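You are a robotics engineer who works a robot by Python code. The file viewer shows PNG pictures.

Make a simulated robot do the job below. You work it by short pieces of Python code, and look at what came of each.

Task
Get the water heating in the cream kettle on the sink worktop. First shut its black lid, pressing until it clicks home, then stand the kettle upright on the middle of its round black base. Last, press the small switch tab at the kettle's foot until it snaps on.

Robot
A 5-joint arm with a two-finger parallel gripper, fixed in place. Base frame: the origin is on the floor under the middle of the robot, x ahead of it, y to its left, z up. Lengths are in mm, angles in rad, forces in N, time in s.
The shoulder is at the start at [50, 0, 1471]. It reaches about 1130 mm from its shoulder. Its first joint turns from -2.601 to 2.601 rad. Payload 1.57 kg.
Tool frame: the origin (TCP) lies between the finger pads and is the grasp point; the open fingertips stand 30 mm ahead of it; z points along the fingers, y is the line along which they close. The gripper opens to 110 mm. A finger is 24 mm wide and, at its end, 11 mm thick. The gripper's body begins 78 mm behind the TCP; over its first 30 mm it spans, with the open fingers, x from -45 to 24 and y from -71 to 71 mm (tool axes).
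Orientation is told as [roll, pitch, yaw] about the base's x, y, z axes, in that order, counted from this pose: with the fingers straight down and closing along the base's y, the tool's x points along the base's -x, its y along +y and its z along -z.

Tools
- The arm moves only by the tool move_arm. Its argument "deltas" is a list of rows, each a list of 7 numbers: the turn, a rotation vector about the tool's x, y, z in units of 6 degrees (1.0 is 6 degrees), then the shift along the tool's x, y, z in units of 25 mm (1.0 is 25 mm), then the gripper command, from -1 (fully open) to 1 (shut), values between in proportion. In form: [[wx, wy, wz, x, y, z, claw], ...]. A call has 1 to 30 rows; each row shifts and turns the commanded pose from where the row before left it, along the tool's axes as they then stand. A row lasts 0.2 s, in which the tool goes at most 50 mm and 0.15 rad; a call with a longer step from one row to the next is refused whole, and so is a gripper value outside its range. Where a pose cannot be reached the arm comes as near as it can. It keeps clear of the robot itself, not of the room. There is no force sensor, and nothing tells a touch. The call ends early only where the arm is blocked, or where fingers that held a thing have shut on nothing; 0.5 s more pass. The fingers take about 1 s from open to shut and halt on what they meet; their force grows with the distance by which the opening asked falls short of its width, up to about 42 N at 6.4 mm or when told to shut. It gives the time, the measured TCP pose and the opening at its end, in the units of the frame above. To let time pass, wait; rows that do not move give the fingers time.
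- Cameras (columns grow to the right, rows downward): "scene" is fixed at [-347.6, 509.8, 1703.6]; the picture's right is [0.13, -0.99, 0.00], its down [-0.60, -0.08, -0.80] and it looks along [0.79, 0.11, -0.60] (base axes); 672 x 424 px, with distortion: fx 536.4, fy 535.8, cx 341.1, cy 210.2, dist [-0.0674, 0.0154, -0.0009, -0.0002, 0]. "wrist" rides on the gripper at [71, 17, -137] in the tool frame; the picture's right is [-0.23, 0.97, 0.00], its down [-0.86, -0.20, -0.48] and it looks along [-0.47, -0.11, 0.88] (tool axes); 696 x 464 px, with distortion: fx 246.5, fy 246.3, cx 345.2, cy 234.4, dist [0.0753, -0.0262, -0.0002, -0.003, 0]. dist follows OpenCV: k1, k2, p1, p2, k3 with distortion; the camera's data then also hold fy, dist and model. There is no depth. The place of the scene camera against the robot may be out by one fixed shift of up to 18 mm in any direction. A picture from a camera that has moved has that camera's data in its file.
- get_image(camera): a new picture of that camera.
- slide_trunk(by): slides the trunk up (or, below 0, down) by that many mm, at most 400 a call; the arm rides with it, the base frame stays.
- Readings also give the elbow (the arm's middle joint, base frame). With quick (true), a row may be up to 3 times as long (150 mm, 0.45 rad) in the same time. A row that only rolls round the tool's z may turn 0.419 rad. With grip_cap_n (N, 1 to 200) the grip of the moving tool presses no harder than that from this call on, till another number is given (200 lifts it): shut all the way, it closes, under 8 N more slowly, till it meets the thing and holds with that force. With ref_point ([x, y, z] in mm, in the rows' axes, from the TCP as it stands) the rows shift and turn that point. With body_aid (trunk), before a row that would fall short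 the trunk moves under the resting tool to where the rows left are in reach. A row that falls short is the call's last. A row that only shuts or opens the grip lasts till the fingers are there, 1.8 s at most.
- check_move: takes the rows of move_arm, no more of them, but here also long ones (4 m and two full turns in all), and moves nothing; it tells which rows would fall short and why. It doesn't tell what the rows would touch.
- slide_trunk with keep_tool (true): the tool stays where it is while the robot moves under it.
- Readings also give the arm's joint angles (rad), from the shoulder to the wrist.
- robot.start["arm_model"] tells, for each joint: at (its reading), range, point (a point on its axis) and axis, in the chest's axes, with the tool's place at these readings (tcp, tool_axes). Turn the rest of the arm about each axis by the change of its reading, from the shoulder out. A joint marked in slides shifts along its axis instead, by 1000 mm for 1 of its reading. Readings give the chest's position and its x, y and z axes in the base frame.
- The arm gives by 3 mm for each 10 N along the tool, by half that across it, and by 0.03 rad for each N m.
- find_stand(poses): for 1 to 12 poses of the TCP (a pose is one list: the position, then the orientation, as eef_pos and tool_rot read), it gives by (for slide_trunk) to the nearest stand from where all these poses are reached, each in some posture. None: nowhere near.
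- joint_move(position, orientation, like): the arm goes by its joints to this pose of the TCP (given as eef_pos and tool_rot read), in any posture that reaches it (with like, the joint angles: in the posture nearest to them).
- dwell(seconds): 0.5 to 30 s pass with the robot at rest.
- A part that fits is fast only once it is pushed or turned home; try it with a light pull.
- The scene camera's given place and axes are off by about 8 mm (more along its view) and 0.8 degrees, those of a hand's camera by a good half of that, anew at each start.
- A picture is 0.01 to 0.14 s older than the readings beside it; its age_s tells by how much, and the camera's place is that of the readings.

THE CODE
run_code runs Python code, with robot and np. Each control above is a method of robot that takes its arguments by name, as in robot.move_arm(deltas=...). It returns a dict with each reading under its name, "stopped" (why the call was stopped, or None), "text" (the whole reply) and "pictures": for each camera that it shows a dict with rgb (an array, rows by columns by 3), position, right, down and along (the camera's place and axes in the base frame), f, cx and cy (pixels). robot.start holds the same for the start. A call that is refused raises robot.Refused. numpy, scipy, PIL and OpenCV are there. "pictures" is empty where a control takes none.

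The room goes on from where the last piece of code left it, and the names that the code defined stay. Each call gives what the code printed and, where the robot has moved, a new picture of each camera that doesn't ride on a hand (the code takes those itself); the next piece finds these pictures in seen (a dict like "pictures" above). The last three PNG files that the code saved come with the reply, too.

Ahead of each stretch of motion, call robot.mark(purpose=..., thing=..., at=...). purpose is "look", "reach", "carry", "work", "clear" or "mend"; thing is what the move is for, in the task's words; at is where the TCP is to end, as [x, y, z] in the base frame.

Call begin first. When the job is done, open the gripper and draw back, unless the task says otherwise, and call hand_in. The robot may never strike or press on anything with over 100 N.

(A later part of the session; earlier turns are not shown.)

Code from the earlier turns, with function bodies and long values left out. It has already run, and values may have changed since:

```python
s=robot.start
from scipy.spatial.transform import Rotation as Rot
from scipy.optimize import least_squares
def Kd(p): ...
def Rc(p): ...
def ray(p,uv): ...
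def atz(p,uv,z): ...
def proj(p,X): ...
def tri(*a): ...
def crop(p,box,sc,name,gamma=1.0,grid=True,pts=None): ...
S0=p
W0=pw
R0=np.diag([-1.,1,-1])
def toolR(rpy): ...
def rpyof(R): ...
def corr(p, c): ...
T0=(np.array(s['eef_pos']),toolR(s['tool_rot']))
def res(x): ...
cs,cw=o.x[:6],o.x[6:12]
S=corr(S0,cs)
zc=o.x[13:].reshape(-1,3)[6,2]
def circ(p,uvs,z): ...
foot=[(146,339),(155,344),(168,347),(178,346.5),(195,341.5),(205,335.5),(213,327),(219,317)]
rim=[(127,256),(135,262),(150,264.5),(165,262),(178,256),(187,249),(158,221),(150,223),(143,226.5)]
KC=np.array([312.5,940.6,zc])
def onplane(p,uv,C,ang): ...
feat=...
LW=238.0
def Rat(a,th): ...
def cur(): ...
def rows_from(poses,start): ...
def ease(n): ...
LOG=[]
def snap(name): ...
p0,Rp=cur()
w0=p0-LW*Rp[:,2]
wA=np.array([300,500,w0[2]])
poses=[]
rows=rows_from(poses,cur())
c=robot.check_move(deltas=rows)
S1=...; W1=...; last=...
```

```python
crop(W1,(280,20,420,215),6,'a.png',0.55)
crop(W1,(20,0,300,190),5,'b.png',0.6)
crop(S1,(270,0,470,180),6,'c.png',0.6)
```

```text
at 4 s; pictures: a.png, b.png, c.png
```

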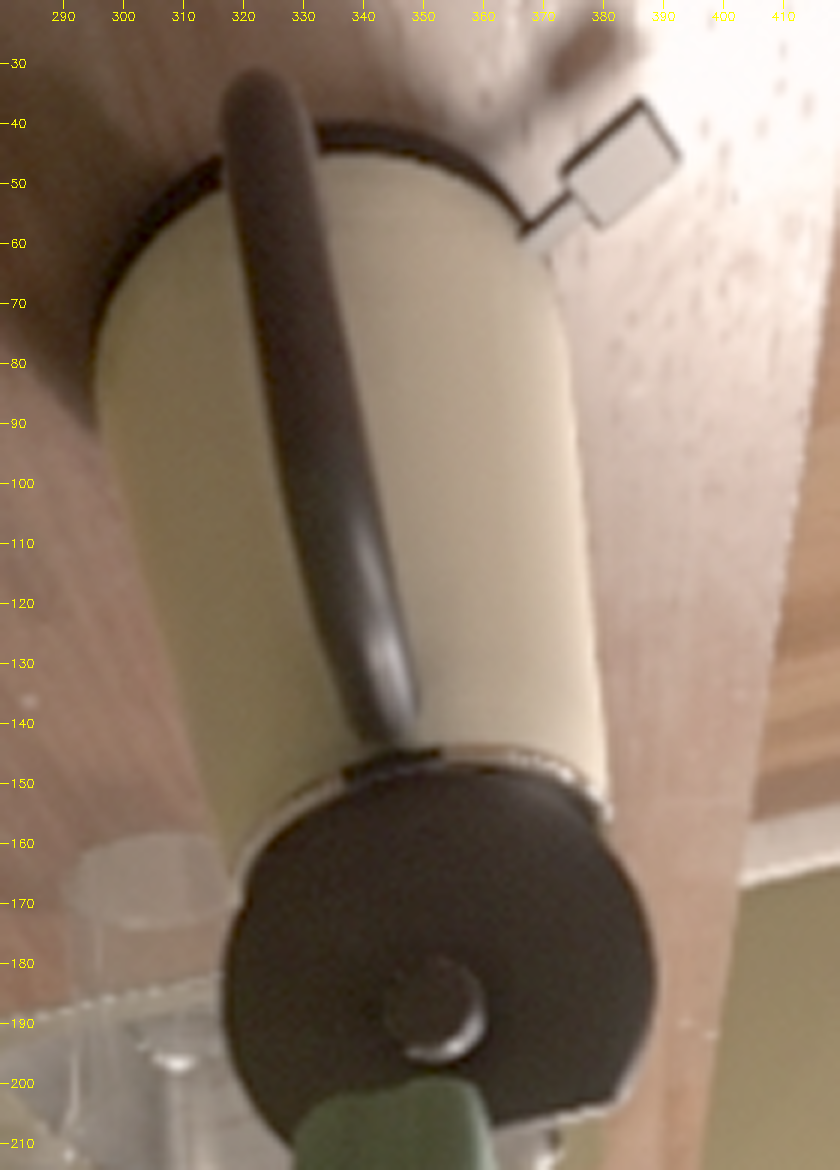

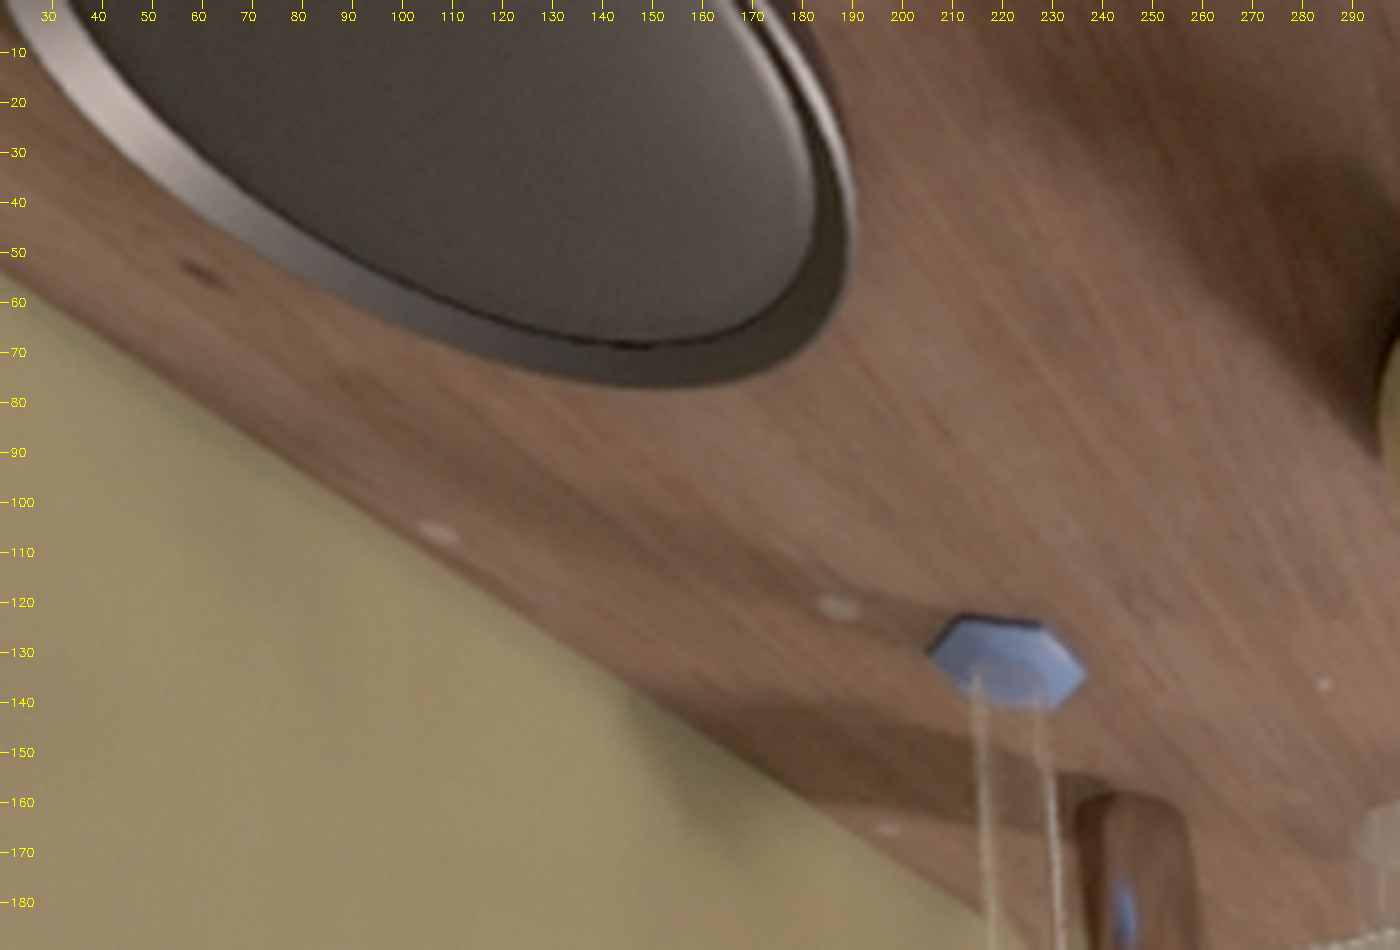

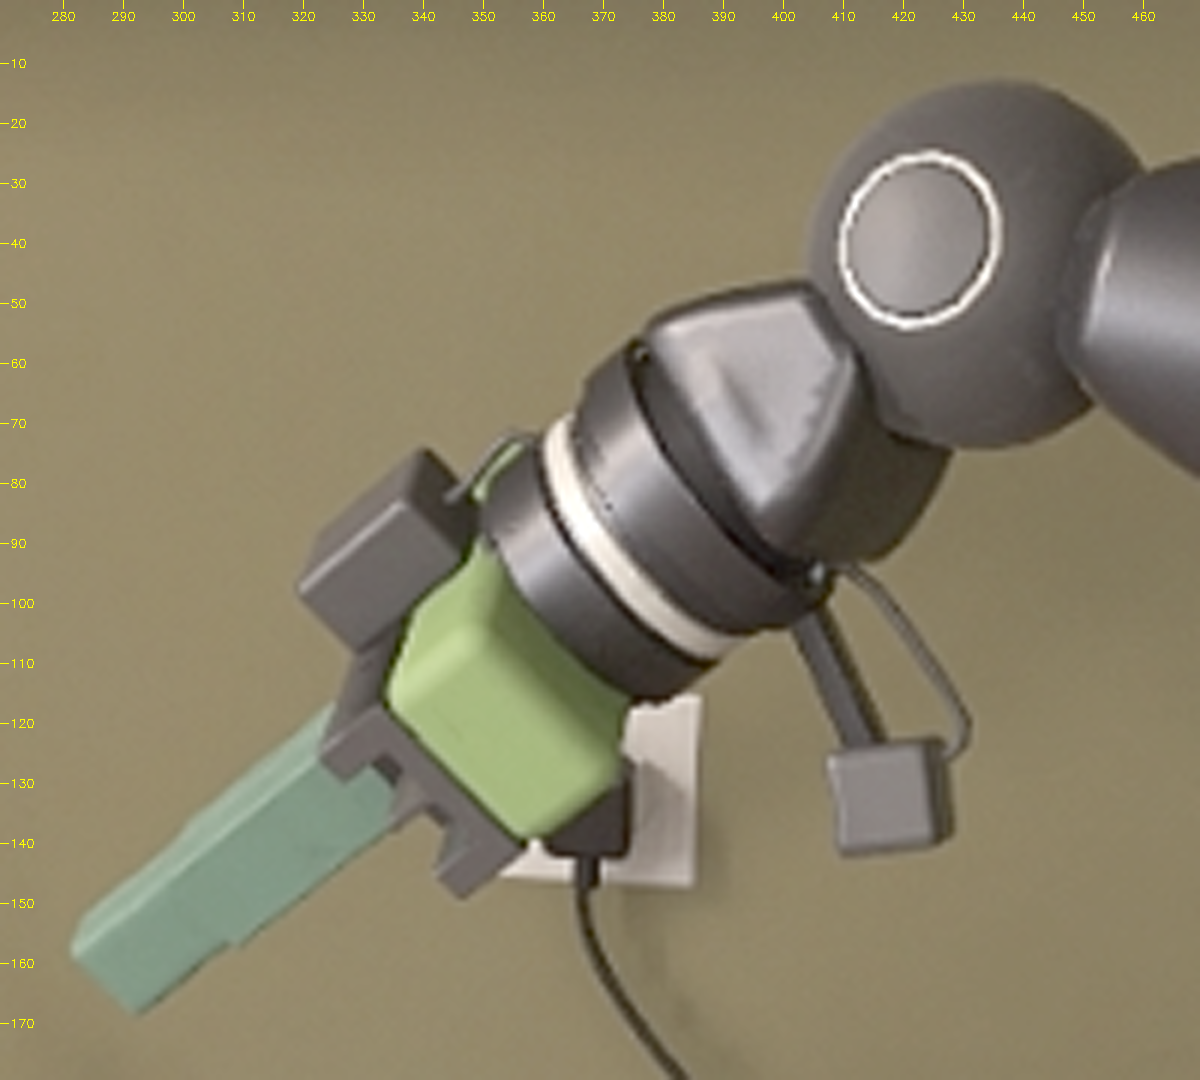

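```python
OBS={ 'sc0':[('s',(588.3,69.5)),(0,(516,293.5))],'sc1':[('s',(600,70.3)),(0,(427.5,306.5))],'sc2':[('s',(628,71.8)),(0,(240,337))],'sc3':[('s',(639.5,72.3)),(0,(168,350))],
'rail':[('s',(484.3,123)),(0,(634,173))],'flange':[('s',(490.7,108.7)),(0,(583,254))],
'T_corner':[('s',(394.3,199.7)),(0,(581,147.5))],
'T_knot':[('s',(302,204.2)),(1,(60,54.3))],'T_s1':[('s',(267.3,193.3)),(1,(107,106.3))],'T_s2':[('s',(226.7,214.6)),(1,(187.2,121))],
'tabA':[('s',(181.2,359.2)),(1,(392.8,45.7))],'tabB':[('s',(194.8,355.2)),(1,(386.5,37.3))],
'knob':[('s',(191,207)),(1,(351.8,187.7))],'cyl':[('s',(183,132)),(1,(226.5,231))]}
TOOLOBS=[(0,'w',(1,55,30),(424.5,184.5)),(0,'w',(-1,55,30),(425.5,214)),(0,'w',(1,-55,30),(268,217)),(0,'w',(-1,-55,30),(279,243)),
(0,'s',(1,55,30),(567.3,123)),(0,'s',(1,-55,30),(624.5,127)),(0,'s',(-1,-55,30),(621.5,121)),
(1,'s',(1,9,30),(292,168.7)),(1,'s',(-1,9,30),(281,158)),(1,'s',(0,0,-238),(434.5,43.7))]
def cam(k,cs,cw): return corr(S0,cs) if k=='s' else corr(LOG[k]['w'],cw)
def BA(verbose=True):
    global cs,cw,zc,S,PT
    names=list(OBS);X0=np.array([tri(*[(cam(k,cs,cw),uv) for k,uv in OBS[n]])[0] for n in names])
    def res(x,show=False):
        a,b,hw,z=x[:6],x[6:12],x[12],x[13];X=x[14:].reshape(-1,3)
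        C={k:cam(k,a,b) for k in ['s']+list(range(len(LOG)))}
        r=[a[:3]/10,a[3:]/.009,b[:3]/3,b[3:]/.005,[(hw-11.5)/.7]]
        for n,P in zip(names,X):
            e=[proj(C[k],P)[0]-uv for k,uv in OBS[n]]
            r+= [q/(.5 if k=='s' else .8) for q,(k,_) in zip(e,OBS[n])]
            if n.startswith('T_'): r.append([(P[2]-z)/.3])
            if show: print(n,P.round(1),np.round(e,1).tolist())
        for i,c,v,uv in TOOLOBS:
            T=LOG[i]['T'];P=T[0]+T[1]@np.array([v[0]*hw,v[1],v[2]])
            e=proj(C['s'] if c=='s' else C[i],P)[0]-uv;r.append(e/.8)
            if show: print(i,c,v,e.round(1))
        Xt=(X[:4]-T0[0])@T0[1]
        r.append([(Xt[0,1]+Xt[3,1])/.5,(Xt[1,1]+Xt[2,1])/.5]); r.append((Xt[:,0]-24)/1.);r.append((Xt[:,2]-Xt[:,2].mean())/.3)
        return np.concatenate(r)
    o=least_squares(res,np.r_[cs,cw,11.5,zc,X0.ravel()],x_scale='jac',loss='soft_l1',f_scale=2)
    cs,cw,zc=o.x[:6],o.x[6:12],o.x[13];S=corr(S0,cs);PT=dict(zip(names,o.x[14:].reshape(-1,3)))
    if verbose: res(o.x,True)
    sd=np.sqrt(np.diag(np.linalg.inv(o.jac.T@o.jac)))
    print('cost',o.cost,'cs',cs,'cw',cw,'hw',o.x[12],'zc',zc,'+-',sd[13])
BA()
print('foot',circ(S,foot,zc))
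for h in (185,190,195): print(h,circ(S,rim,zc+h))
```

```text
sc0 [ 630.1  203.6 1320.1] [[0.7, 0.1], [0.1, -0.1]]
sc1 [ 630.1  183.2 1320.2] [[0.3, -0.1], [-0.0, -0.1]]
sc2 [ 630.   133.7 1320.2] [[-0.1, 0.1], [-0.2, -0.1]]
sc3 [ 630.1  113.4 1320.2] [[-0.3, 0.3], [-0.3, 0.0]]
rail [ 678.7  371.3 1174.4] [[-0.3, -0.9], [-0.4, -0.5]]
flange [ 748.9  352.  1172.9] [[-0.1, -0.3], [-0.2, -0.2]]
T_corner [748.  550.3 906.7] [[0.4, 0.2], [0.8, 0.3]]
T_knot [698.4 779.5 906.8] [[-0.2, 0.2], [-0.3, 0.0]]
T_s1 [734.1 878.4 906.8] [[-0.2, 0.1], [-0.2, -0.2]]
T_s2 [632.6 954.  906.8] [[-0.0, 0.1], [-0.2, 0.2]]
tabA [184.9 888.9 931.5] [[0.2, 0.2], [-0.0, 0.4]]
tabB [196.3 868.2 933.3] [[-0.2, -0.2], [0.1, -0.6]]
knob [ 299.2  865.1 1185.7] [[-0.0, -0.2], [0.1, -0.4]]
cyl [ 585.   998.4 1159.6] [[-0.0, 0.0], [-0.0, 0.0]]
0 w (1, 55, 30) [-0.9  0.2]
0 w (-1, 55, 30) [0.2 0.6]
0 w (1, -55, 30) [1.7 0.2]
0 w (-1, -55, 30) [1.4 0.4]
0 s (1, 55, 30) [0.4 0.1]
0 s (1, -55, 30) [-0.1 -0.2]
0 s (-1, -55, 30) [-0.2  0.5]
1 s (1, 9, 30) [ 0.5 -0.1]
1 s (-1, 9, 30) [0.5 0.3]
1 s (0, 0, -238) [-0.7  0.2]
cost 16.897998987680854 cs [-5.428  4.839 -4.779 -0.002 -0.017  0.003] cw [-1.306 -2.35   3.806  0.003 -0.    -0.007] hw 11.23738526490338 zc 906.7517992509628 +- 2.571473244451118
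foot (array([303.636, 943.774,  78.424]), array([ 0.3, -0.6,  0.1,  0.1,  0.3,  0.3, -0.9,  0.4]))
185 (array([312.034, 948.816,  60.325]), array([-0.5,  0.3,  0.7,  0.3, -0.6, -0.3,  0.7,  0.7, -1.3]))
190 (array([306.574, 945.259,  59.831]), array([-0.5,  0.3,  0.7,  0.3, -0.6, -0.3,  0.7,  0.7, -1.3]))
195 (array([301.114, 941.702,  59.337]), array([-0.5,  0.3,  0.7,  0.3, -0.6, -0.3,  0.7,  0.7, -1.3]))
at 4 s; pictures: none, as the robot has not moved
```

```python
C1=cam(1,cs,cw)
print('foot w',circ(C1,[(295,73),(298,63),(305,53.5),(315,45.5),(334,39.7),(345,40.3),(356,44.5),(364,51)],zc))
KC=np.array([303.6,943.8,zc])
print('hinge',tri((S,(192,243)),(C1,(344.7,146.7))),tri((S,(188.5,247.5)),(C1,(353,145))),tri((S,(195.5,237.5)),(C1,(336.7,148.5))))
for a in (86,88,90,92,94):
    d=np.array([np.cos(np.radians(a)),np.sin(np.radians(a)),0])
    out={}
    for k,uv in feat.items():
        r,z=onplane(S,uv,KC,np.radians(a));out[k]=(float(r),float(z),proj(C1,KC+r*d+[0,0,z])[0].round(1).tolist())
    print(a,out)
```

```text
foot w (array([299.168, 946.267,  79.124]), array([-0.1,  0.3, -0.3, -0.1,  0. ,  0.2,  0. , -0.1]))
hinge (array([ 299.051,  878.306, 1107.029]), [0.3, 0.3]) (array([ 285.668,  879.15 , 1107.582]), [0.2, 0.2]) (array([ 312.267,  876.528, 1108.311]), [0.0, 0.0])
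86 {'lidtip': (-73.7, 332.6, [359.1, 222.1]), 'knob': (-81.4, 279.8, [352.6, 187.0]), 'knobfoot': (-61.2, 276.8, [353.0, 190.9]), 'hinge': (-65.7, 200.0, [344.7, 146.4]), 'htop0': (-61.5, 178.5, [342.8, 136.5]), 'htop1': (-96.7, 184.9, [341.2, 125.1]), 'hcorner': (-119.4, 176.4, [338.6, 108.9]), 'hv0': (-126.7, 150.5, [335.1, 89.4]), 'hv1': (-131.3, 83.7, [327.4, 48.3]), 'hb1': (-111.5, 49.8, [326.1, 43.7]), 'hb0': (-79.1, 38.2, [328.2, 57.8]), 'spout': (87.3, 180.3, [349.4, 179.7])}
88 {'lidtip': (-72.1, 330.8, [357.2, 221.6]), 'knob': (-79.7, 277.5, [350.6, 186.5]), 'knobfoot': (-59.8, 275.1, [351.6, 190.6]), 'hinge': (-64.3, 197.9, [343.2, 146.0]), 'htop0': (-60.2, 176.5, [341.4, 136.2]), 'htop1': (-94.7, 181.7, [338.9, 124.7]), 'hcorner': (-117.2, 172.3, [335.5, 108.3]), 'hv0': (-124.3, 146.1, [331.8, 89.0]), 'hv1': (-128.9, 78.6, [324.1, 47.9]), 'hb1': (-109.3, 45.2, [323.5, 43.3]), 'hb0': (-77.5, 35.0, [326.6, 57.5]), 'spout': (84.7, 183.2, [350.8, 180.0])}
90 {'lidtip': (-70.7, 329.0, [355.5, 221.0]), 'knob': (-78.2, 275.3, [348.7, 185.9]), 'knobfoot': (-58.6, 273.4, [350.2, 190.2]), 'hinge': (-63.0, 195.8, [341.8, 145.7]), 'htop0': (-58.9, 174.5, [340.1, 135.9]), 'htop1': (-93.0, 178.6, [336.6, 124.2]), 'hcorner': (-115.2, 168.4, [332.6, 107.7]), 'hv0': (-122.2, 141.8, [328.7, 88.4]), 'hv1': (-126.8, 73.6, [321.0, 47.4]), 'hb1': (-107.4, 40.9, [321.1, 43.0]), 'hb0': (-76.0, 31.8, [324.9, 57.2]), 'spout': (82.4, 185.9, [352.2, 180.4])}
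92 {'lidtip': (-69.4, 327.3, [353.8, 220.6]), 'knob': (-76.8, 273.2, [346.8, 185.5]), 'knobfoot': (-57.5, 271.8, [348.9, 189.8]), 'hinge': (-61.9, 193.9, [340.4, 145.4]), 'htop0': (-57.8, 172.6, [338.9, 135.7]), 'htop1': (-91.4, 175.6, [334.5, 123.8]), 'hcorner': (-113.4, 164.7, [329.8, 107.2]), 'hv0': (-120.4, 137.6, [325.8, 87.8]), 'hv1': (-124.8, 68.8, [318.0, 47.0]), 'hb1': (-105.6, 36.6, [318.7, 42.7]), 'hb0': (-74.6, 28.8, [323.4, 57.0]), 'spout': (80.2, 188.5, [353.5, 180.7])}
94 {'lidtip': (-68.3, 325.6, [352.1, 220.0]), 'knob': (-75.6, 271.2, [345.1, 185.0]), 'knobfoot': (-56.5, 270.3, [347.7, 189.5]), 'hinge': (-60.8, 192.0, [339.2, 145.1]), 'htop0': (-56.9, 170.8, [337.7, 135.4]), 'htop1': (-90.0, 172.7, [332.5, 123.3]), 'hcorner': (-111.7, 161.0, [327.2, 106.7]), 'hv0': (-118.7, 133.5, [323.0, 87.3]), 'hv1': (-123.1, 64.2, [315.2, 46.6]), 'hb1': (-104.1, 32.5, [316.5, 42.4]), 'hb0': (-73.4, 25.9, [322.0, 56.8]), 'spout': (78.3, 191.0, [354.8, 181.1])}
at 4 s; pictures: none, as the robot has not moved
```

```python
robot.mark(purpose='reach',thing='black lid of the kettle',at=[297,800,1205])
last=robot.slide_trunk(by=-113);print(last['text'])
W2,S2=snap('2')
crop(W2,(0,0,696,464),2,'a.png',0.75)
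crop(W2,(280,50,440,230),6,'b.png',0.55)
crop(W2,(20,0,300,220),5,'c.png',0.6)
C2=cam(2,cs,cw)
for n in PT: print(n,proj(C2,PT[n]))
```

```text
t: 6.1
eef_pos: [299.1, 673.2, 1195.6]
tool_rot: [0.007, -0.82, 1.565]
width: 0.1
joint angles: [-1.107, 0.0, 0.0, 0.038, 0.45, -0.859, -0.63]
elbow: [258.0, 411.2, 1359.5]
trunk travel left (down, up): [-853.0, 117.0]
chest position: [-0.7, 0.2, 1358.3]
chest axes: [[1.0, 0.0, 0.0002], [0.0, 1.0, -0.0001], [-0.0002, 0.0001, 1.0]]
sc0 [[670.095 169.03 ]]
sc1 [[653.085 176.898]]
sc2 [[617.91  192.834]]
sc3 [[605.853 198.262]]
rail [[-9947.287  -118.698]]
flange [[-13353.11      48.688]]
T_corner [[1750.855  833.673]]
T_knot [[ 50.444 116.119]]
T_s1 [[103.353 158.357]]
T_s2 [[188.745 167.575]]
tabA [[407.753 101.074]]
tabB [[401.9    93.838]]
knob [[366.749 262.83 ]]
cyl [[228.988 285.183]]
at 6 s; pictures: scene, a.png, b.png, c.png
```

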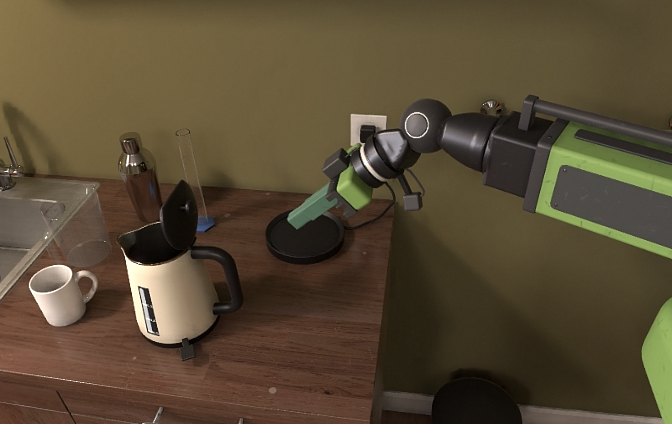

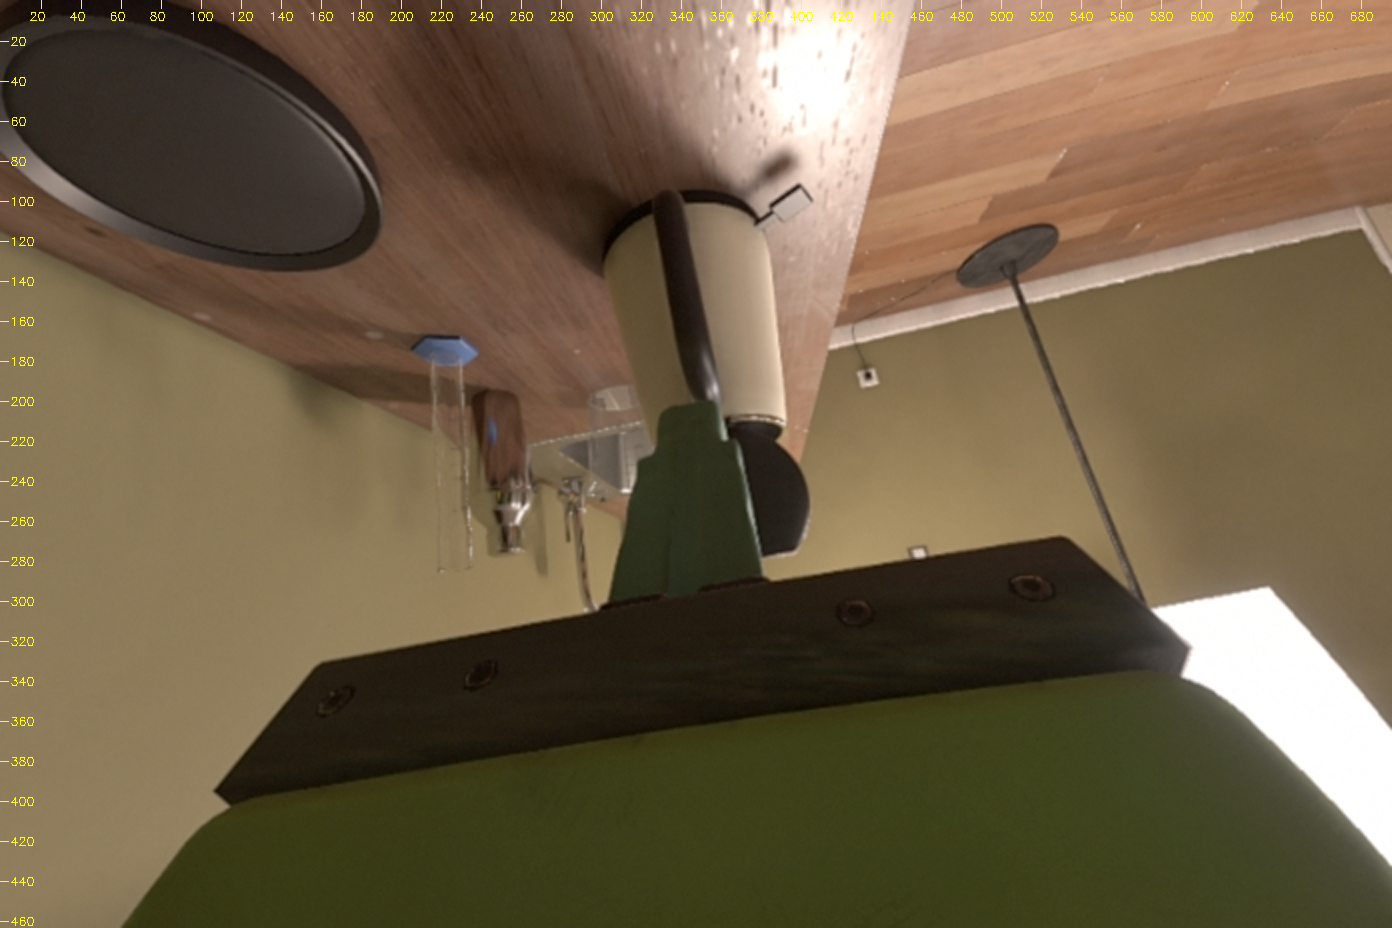

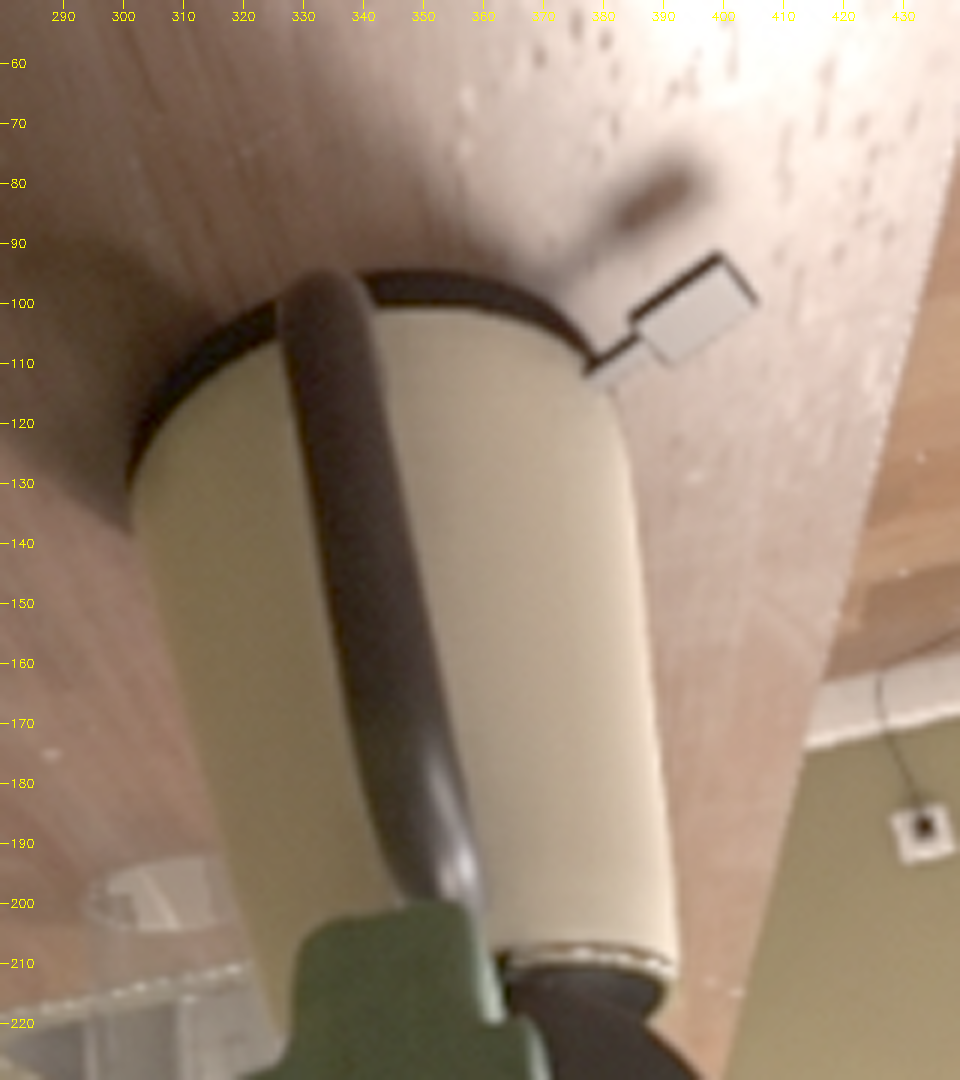

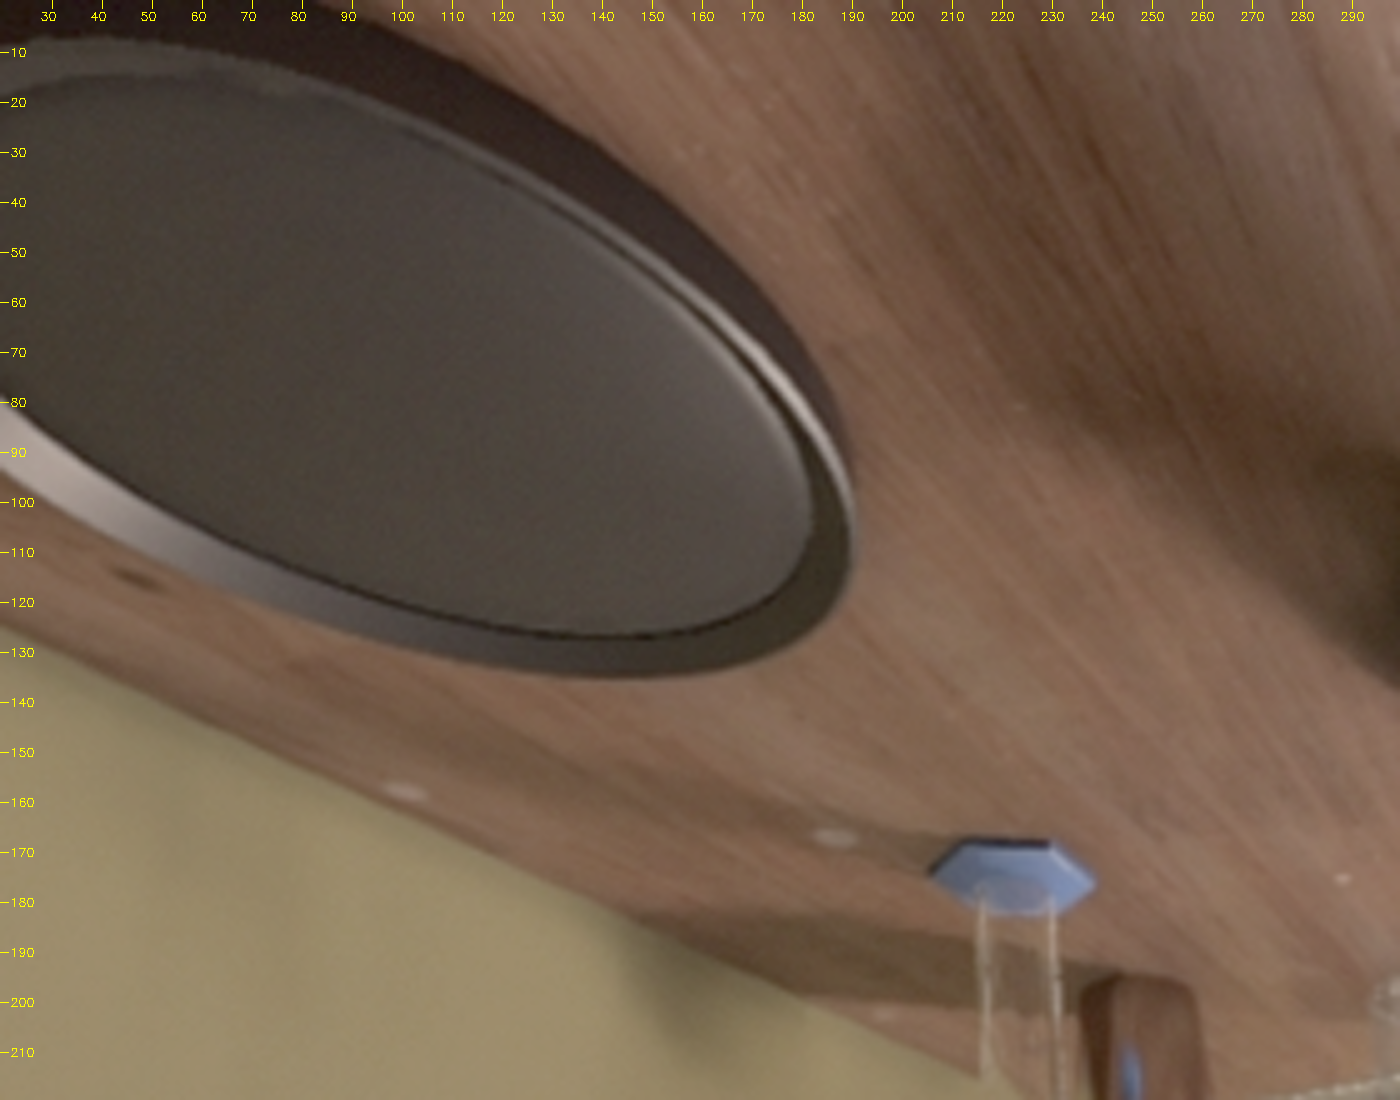

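```python
OBS['T_knot'].append((2,(47,115)));OBS['T_s1'].append((2,(100.7,157.8)));OBS['T_s2'].append((2,(186.5,166.8)))
OBS['tabA'].append((2,(405.5,100.5)));OBS['tabB'].append((2,(399.3,93)));OBS['cyl'].append((2,(227,284)))
OBS['T_s3']=[(1,(284.3,136.3)),(2,(288,175.2))]
OBS['T_s4']=[(1,(397.8,191.8)),(2,(402.2,214.7))]
OBS['hingeL']=[('s',(188.5,247.5)),(1,(353,145))];OBS['hingeR']=[('s',(195.5,237.5)),(1,(336.7,148.5))]
NU={}
def cam(k,cs_=None,cw_=None,nu=None):
    cs_=cs if cs_ is None else cs_; cw_=cw if cw_ is None else cw_
    if k=='s': return corr(S0,cs_)
    n=NU.get(k,np.zeros(6)) if nu is None else nu[k]
    return corr(LOG[k]['w'],cw_+n)
def BA(verbose=True):
    global cs,cw,zc,S,PT
    names=list(OBS);X0=np.array([tri(*[(cam(k),uv) for k,uv in OBS[n]])[0] for n in names]);N=len(LOG)
    def res(x,show=False):
        a,b,hw,z=x[:6],x[6:12],x[12],x[13];nu=x[14:14+6*N].reshape(N,6);X=x[14+6*N:].reshape(-1,3)
        C={k:cam(k,a,b,nu) for k in ['s']+list(range(N))}
        r=[a[:3]/10,a[3:]/.009,b[:3]/3,b[3:]/.005,[(hw-11.5)/.7],(nu[:,:3]/.7).ravel(),(nu[:,3:]/.003).ravel()]
        for n,P in zip(names,X):
            e=[proj(corr(LOG[0]['w'],b) if (n.startswith('sc') and k==0) else C[k],P)[0]-uv for k,uv in OBS[n]]
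            r+= [q/(.4 if k=='s' else .5) for q,(k,_) in zip(e,OBS[n])]
            if n.startswith('T_'): r.append([(P[2]-z)/.3])
            if show: print(n,P.round(1),np.round(e,1).tolist())
        for i,c,v,uv in TOOLOBS:
            T=LOG[i]['T'];P=T[0]+T[1]@np.array([v[0]*hw,v[1],v[2]])
            e=proj(C['s'] if c=='s' else corr(LOG[i]['w'],b),P)[0]-uv;r.append(e/.8)
            if show: print(i,c,v,e.round(1))
        Xt=(X[:4]-T0[0])@T0[1]
        r.append([(Xt[0,1]+Xt[3,1])/.5,(Xt[1,1]+Xt[2,1])/.5]); r.append((Xt[:,0]-24)/1.);r.append((Xt[:,2]-Xt[:,2].mean())/.3)
        return np.concatenate(r)
    o=least_squares(res,np.r_[cs,cw,11.5,zc,np.zeros(6*N),X0.ravel()],x_scale='jac',loss='soft_l1',f_scale=2)
    cs,cw,zc=o.x[:6],o.x[6:12],o.x[13];S=corr(S0,cs);PT=dict(zip(names,o.x[14+6*N:].reshape(-1,3)))
    for k in range(N): NU[k]=o.x[14+6*k:20+6*k]
    if verbose: res(o.x,True)
    sd=np.sqrt(np.diag(np.linalg.inv(o.jac.T@o.jac)))
    print('cost',o.cost,'cs',cs,'cw',cw,'hw',o.x[12],'zc',zc,'+-',sd[13]);print(NU)
for L in LOG:
    T=L['T'];print((L['w']['position']-T[0])@T[1],(Rc(L['w'])@T[1]).ravel())
crop(S2,(275,85,465,245),6,'c.png',0.6)
BA()
```

```text
[  71.078   16.191 -137.987] [-0.226  0.974  0.    -0.856 -0.198 -0.478 -0.466 -0.108  0.878]
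[  70.529   17.563 -136.977] [-0.227  0.974  0.    -0.854 -0.199 -0.48  -0.468 -0.109  0.877]
[  72.266   17.09  -135.964] [-0.227  0.974  0.002 -0.855 -0.198 -0.479 -0.466 -0.111  0.878]
sc0 [ 630.1  203.8 1319.7] [[0.5, 0.1], [0.0, -0.0]]
sc1 [ 630.1  183.3 1319.7] [[0.2, -0.1], [0.0, -0.1]]
sc2 [ 629.9  133.6 1319.8] [[-0.1, 0.1], [-0.1, -0.0]]
sc3 [ 629.9  113.2 1319.7] [[-0.2, 0.3], [-0.1, 0.0]]
rail [ 678.2  371.  1174.4] [[-0.3, -0.8], [-0.2, -0.2]]
flange [ 748.3  351.7 1172.9] [[-0.1, -0.3], [-0.1, -0.1]]
T_corner [748.1 550.  906.3] [[0.3, 0.3], [0.4, 0.3]]
T_knot [700.1 778.6 906.3] [[-0.1, 0.2], [-0.1, 0.0], [-0.0, 0.1]]
T_s1 [736.3 877.9 906.3] [[-0.2, -0.1], [0.1, -0.1], [-0.1, -0.1]]
T_s2 [634.8 953.5 906.3] [[0.1, 0.0], [0.0, 0.1], [0.0, 0.0]]
tabA [187.  889.5 930.4] [[0.2, 0.1], [-0.1, 0.4], [0.1, -0.1]]
tabB [198.6 869.  931.9] [[-0.3, -0.2], [-0.2, -0.6], [0.2, 0.1]]
knob [ 300.9  865.3 1185. ] [[-0.1, -0.2], [0.1, -0.2]]
cyl [ 588.3  999.1 1158.1] [[-0.1, 0.0], [-0.1, -0.3], [0.1, 0.2]]
T_s3 [ 460.6 1068.8  906.3] [[-0.0, 0.0], [0.0, -0.0]]
T_s4 [ 137.6 1600.9  906.3] [[-0.0, 0.0], [0.0, -0.0]]
hingeL [ 287.5  879.4 1106.8] [[0.1, 0.1], [-0.0, 0.2]]
hingeR [ 314.1  876.8 1107.5] [[0.0, 0.0], [-0.0, 0.0]]
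0 w (1, 55, 30) [-1.1  0.1]
0 w (-1, 55, 30) [0.1 0.5]
0 w (1, -55, 30) [1.4 0.1]
0 w (-1, -55, 30) [1.2 0.3]
0 s (1, 55, 30) [ 0.3 -0. ]
0 s (1, -55, 30) [-0.1 -0.4]
0 s (-1, -55, 30) [-0.2  0.3]
1 s (1, 9, 30) [0.4 0. ]
1 s (-1, 9, 30) [0.3 0.4]
1 s (0, 0, -238) [-0.5 -0.1]
cost 19.465302115761958 cs [-6.477  4.782 -3.376 -0.002 -0.016  0.004] cw [-1.446 -2.966  3.879 -0.     0.001 -0.006] hw 11.240569982444672 zc 906.2673880075527 +- 2.6907452317627585
{0: array([-0.331, -0.603,  0.388,  0.001,  0.   , -0.   ]), 1: array([-0.45 , -0.302, -0.028,  0.002, -0.004, -0.001]), 2: array([ 0.274,  0.108, -0.311,  0.   ,  0.001,  0.   ])}
at 6 s; pictures: c.png
```

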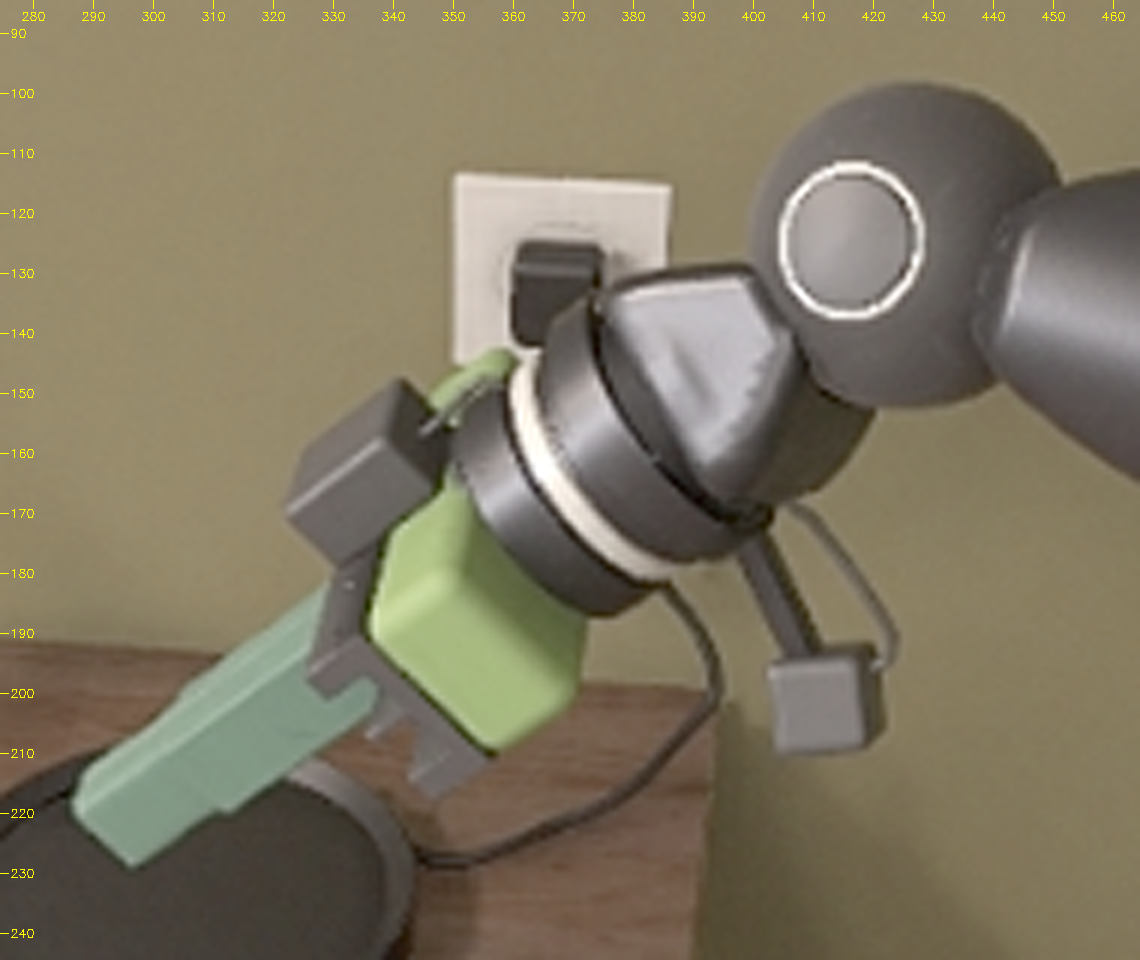

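```python
TOOLOBS+=[(2,'s',(1,9,30),(296.5,228.8)),(2,'s',(-1,9,30),(286.5,219.5)),(2,'s',(0,0,-238),(426.5,125.3))]
H=np.array([300.8,878.1,1107.]);AZ=88.;D=np.array([np.cos(np.radians(AZ)),np.sin(np.radians(AZ)),0]);Z=np.array([0,0,1.])
from scipy.optimize import brentq
p0,Rp=cur();zw=(p0-LW*Rp[:,2])[2];print(zw)
def pose_for(P,xr,az,zw):
    th=brentq(lambda t:zw-268*np.cos(np.radians(t))-xr*np.sin(np.radians(t))-P[2],3,85)
    R=Rat(az,th);return P-R@np.array([xr,0,30]),R,th
def lidpose(phi,h=13):
    f=np.radians(phi);t=D*np.cos(f)+Z*np.sin(f);m=-D*np.sin(f)+Z*np.cos(f)
    return pose_for(H+78*t+h*m,np.interp(phi,[20,70],[8,-8]),AZ,zw)
def slerp(Ra,Rb,u): return Ra@Rot.from_rotvec(u*Rot.from_matrix(Ra.T@Rb).as_rotvec()).as_matrix()
pa,Ra,th=lidpose(96)
poses=[]
st=np.cumsum([12,26,36,36,28,18,13]);st=st/st[-1]
for u in st: poses.append((p0+(pa-p0)*u,slerp(Rp,Ra,u),1))
for phi in (87,78,69,60,51,42,33,25,18,12,8):
    pp,R,th=lidpose(phi);poses.append((pp,R,1));w=pp-LW*R[:,2];print(phi,pp,round(th,1),np.hypot(w[0]-50,w[1]).round())
rows=rows_from(poses,cur())
c=robot.check_move(deltas=rows);print(c['text'])
if 'would fall short' not in c['text']:
    robot.mark(purpose='work',thing='black lid of the kettle',at=poses[-1][0].round().tolist())
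    last=robot.move_arm(deltas=rows);print(last['text']);print(poses[-1][0],rpyof(poses[-1][1]))
    W3,S3=snap('3')
    crop(W3,(0,0,696,464),2,'a.png',0.6)
    crop(S3,(105,170,255,370),6,'c.png',0.55)
```

```text
1357.9646693188358
87 [ 299.522  841.507 1199.568] 48.3 707.0
78 [ 299.954  853.872 1199.936] 48.4 719.0
69 [ 300.394  866.481 1198.827] 48.0 732.0
60 [ 300.881  880.429 1197.702] 47.7 746.0
51 [ 301.352  893.902 1194.948] 46.8 761.0
42 [ 301.798  906.691 1190.629] 45.3 777.0
33 [ 302.215  918.618 1184.842] 43.3 795.0
25 [ 302.556  928.378 1178.565] 41.1 811.0
18 [ 302.814  935.776 1171.908] 38.6 825.0
12 [ 302.982  940.592 1164.944] 35.8 839.0
8 [ 303.083  943.468 1160.115] 33.8 848.0
every row is in reach
t: 10.0
eef_pos: [301.7, 939.4, 1166.7]
tool_rot: [-0.008, -0.612, 1.538]
width: 0.1
joint angles: [-1.272, 0.0, 0.0, 0.325, 0.173, -0.984, -0.314]
elbow: [266.4, 713.2, 1360.5]
joints allow a turn about the tool's z of: [3.316, -2.618]
trunk travel left (down, up): [-853.0, 117.0]
chest position: [-1.3, -4.5, 1359.6]
chest axes: [[1.0, 0.0, 0.0013], [0.0, 1.0, 0.0035], [-0.0013, -0.0035, 1.0]]
[ 303.083  943.468 1160.115] [ 0.    -0.589  1.536]
at 10 s; pictures: scene, a.png, c.png
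```

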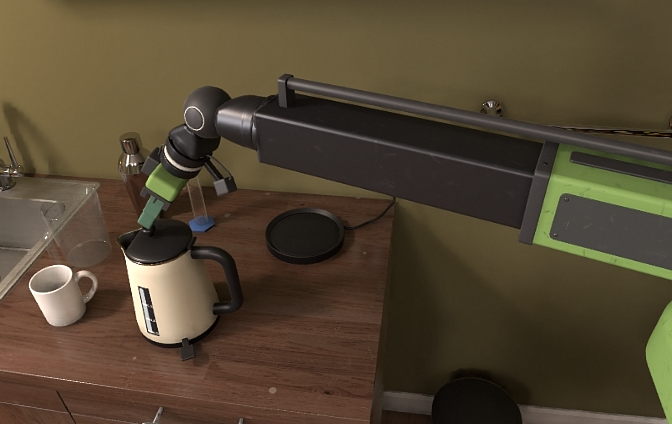

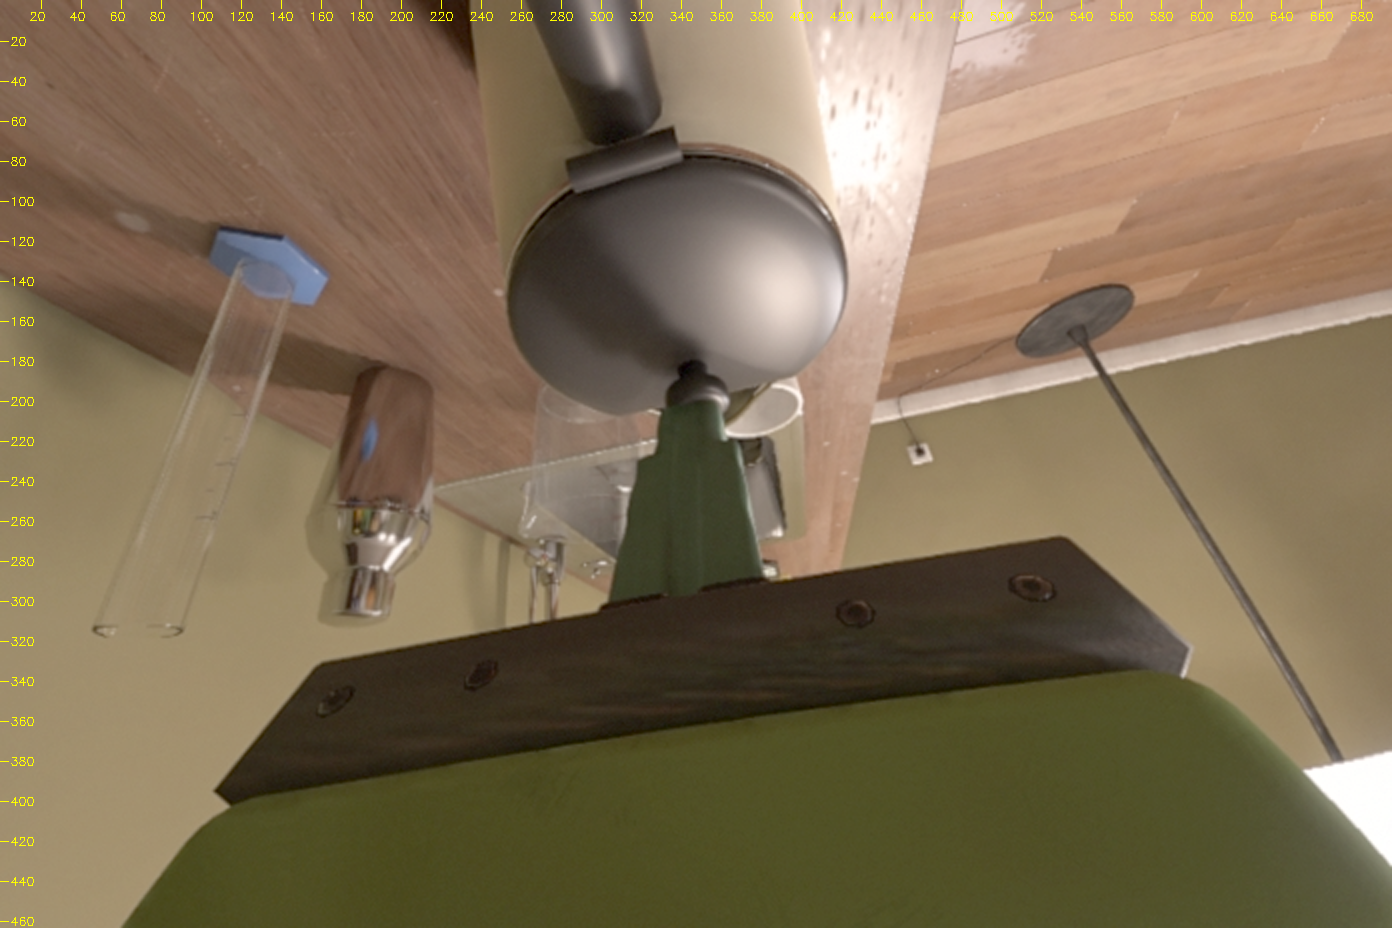

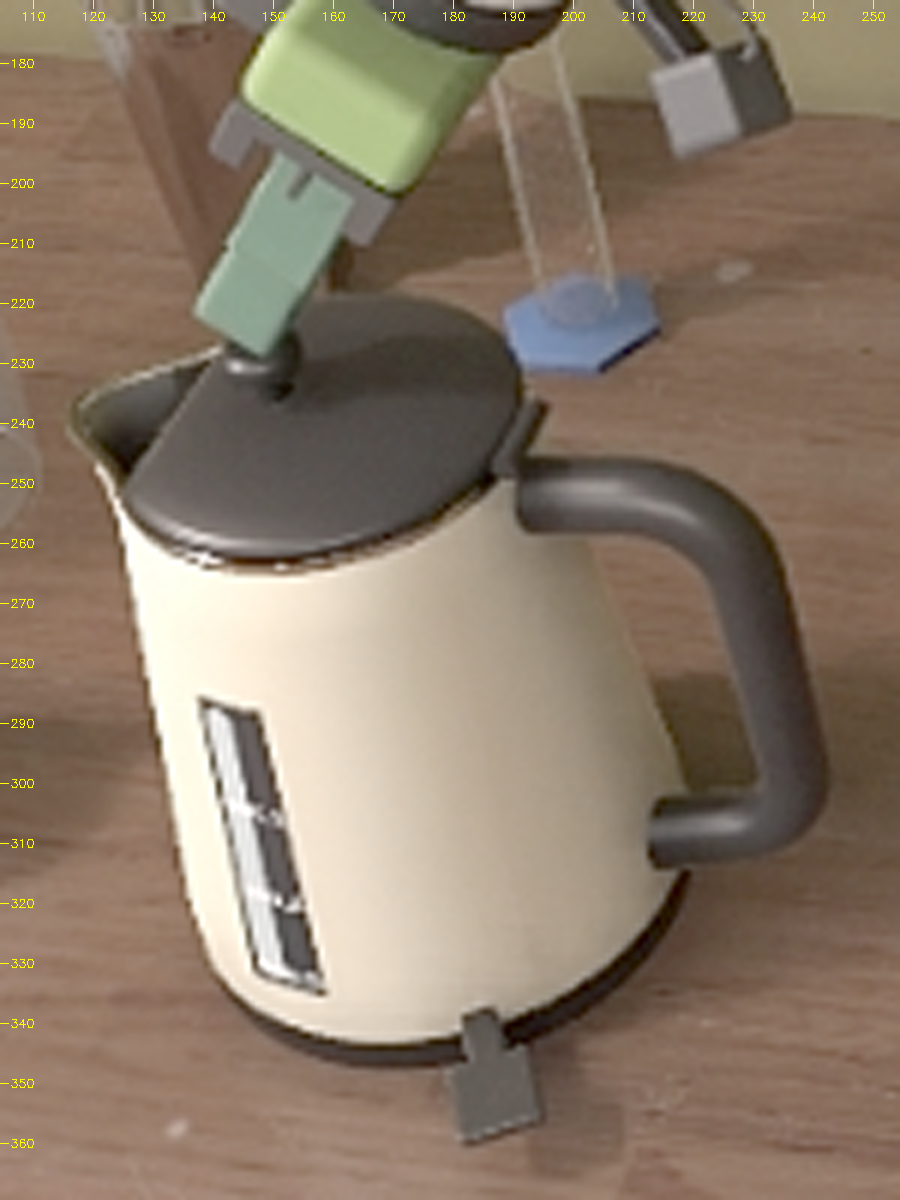

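```python
crop(S3,(110,210,205,275),14,'a.png',0.6)
crop(W3,(240,50,440,220),6,'b.png',0.6)
C3=cam(3)
print(tri((S,(148.3,228.5)),(C3,(348,195))))
print('hinge',tri((S,(188.5,247.5)),(C3,(338.7,71))),tri((S,(195,237.5)),(C3,(284,87))))
for n in PT: print(n,proj(C3,PT[n]))
```

```text
(array([ 298.899,  951.633, 1129.935]), [1.7, 1.7])
hinge (array([ 284.957,  878.244, 1109.482]), [0.2, 0.2]) (array([ 312.979,  877.754, 1108.749]), [0.7, 0.7])
sc0 [[570.697 286.133]]
sc1 [[564.997 288.404]]
sc2 [[552.609 293.364]]
sc3 [[548.15  295.197]]
rail [[738.432 359.209]]
flange [[758.266 344.946]]
T_corner [[-3.238e+09 -1.783e+09]]
T_knot [[259.469 195.712]]
T_s1 [[-65.022  88.097]]
T_s2 [[ 65.731 110.606]]
tabA [[439.221 -95.154]]
tabB [[ 425.034 -130.154]]
knob [[306.35  190.392]]
cyl [[ 66.301 314.979]]
T_s3 [[248.021 145.894]]
T_s4 [[426.508 238.782]]
hingeL [[333.598  71.095]]
hingeR [[280.333  82.255]]
at 10 s; pictures: a.png, b.png
```

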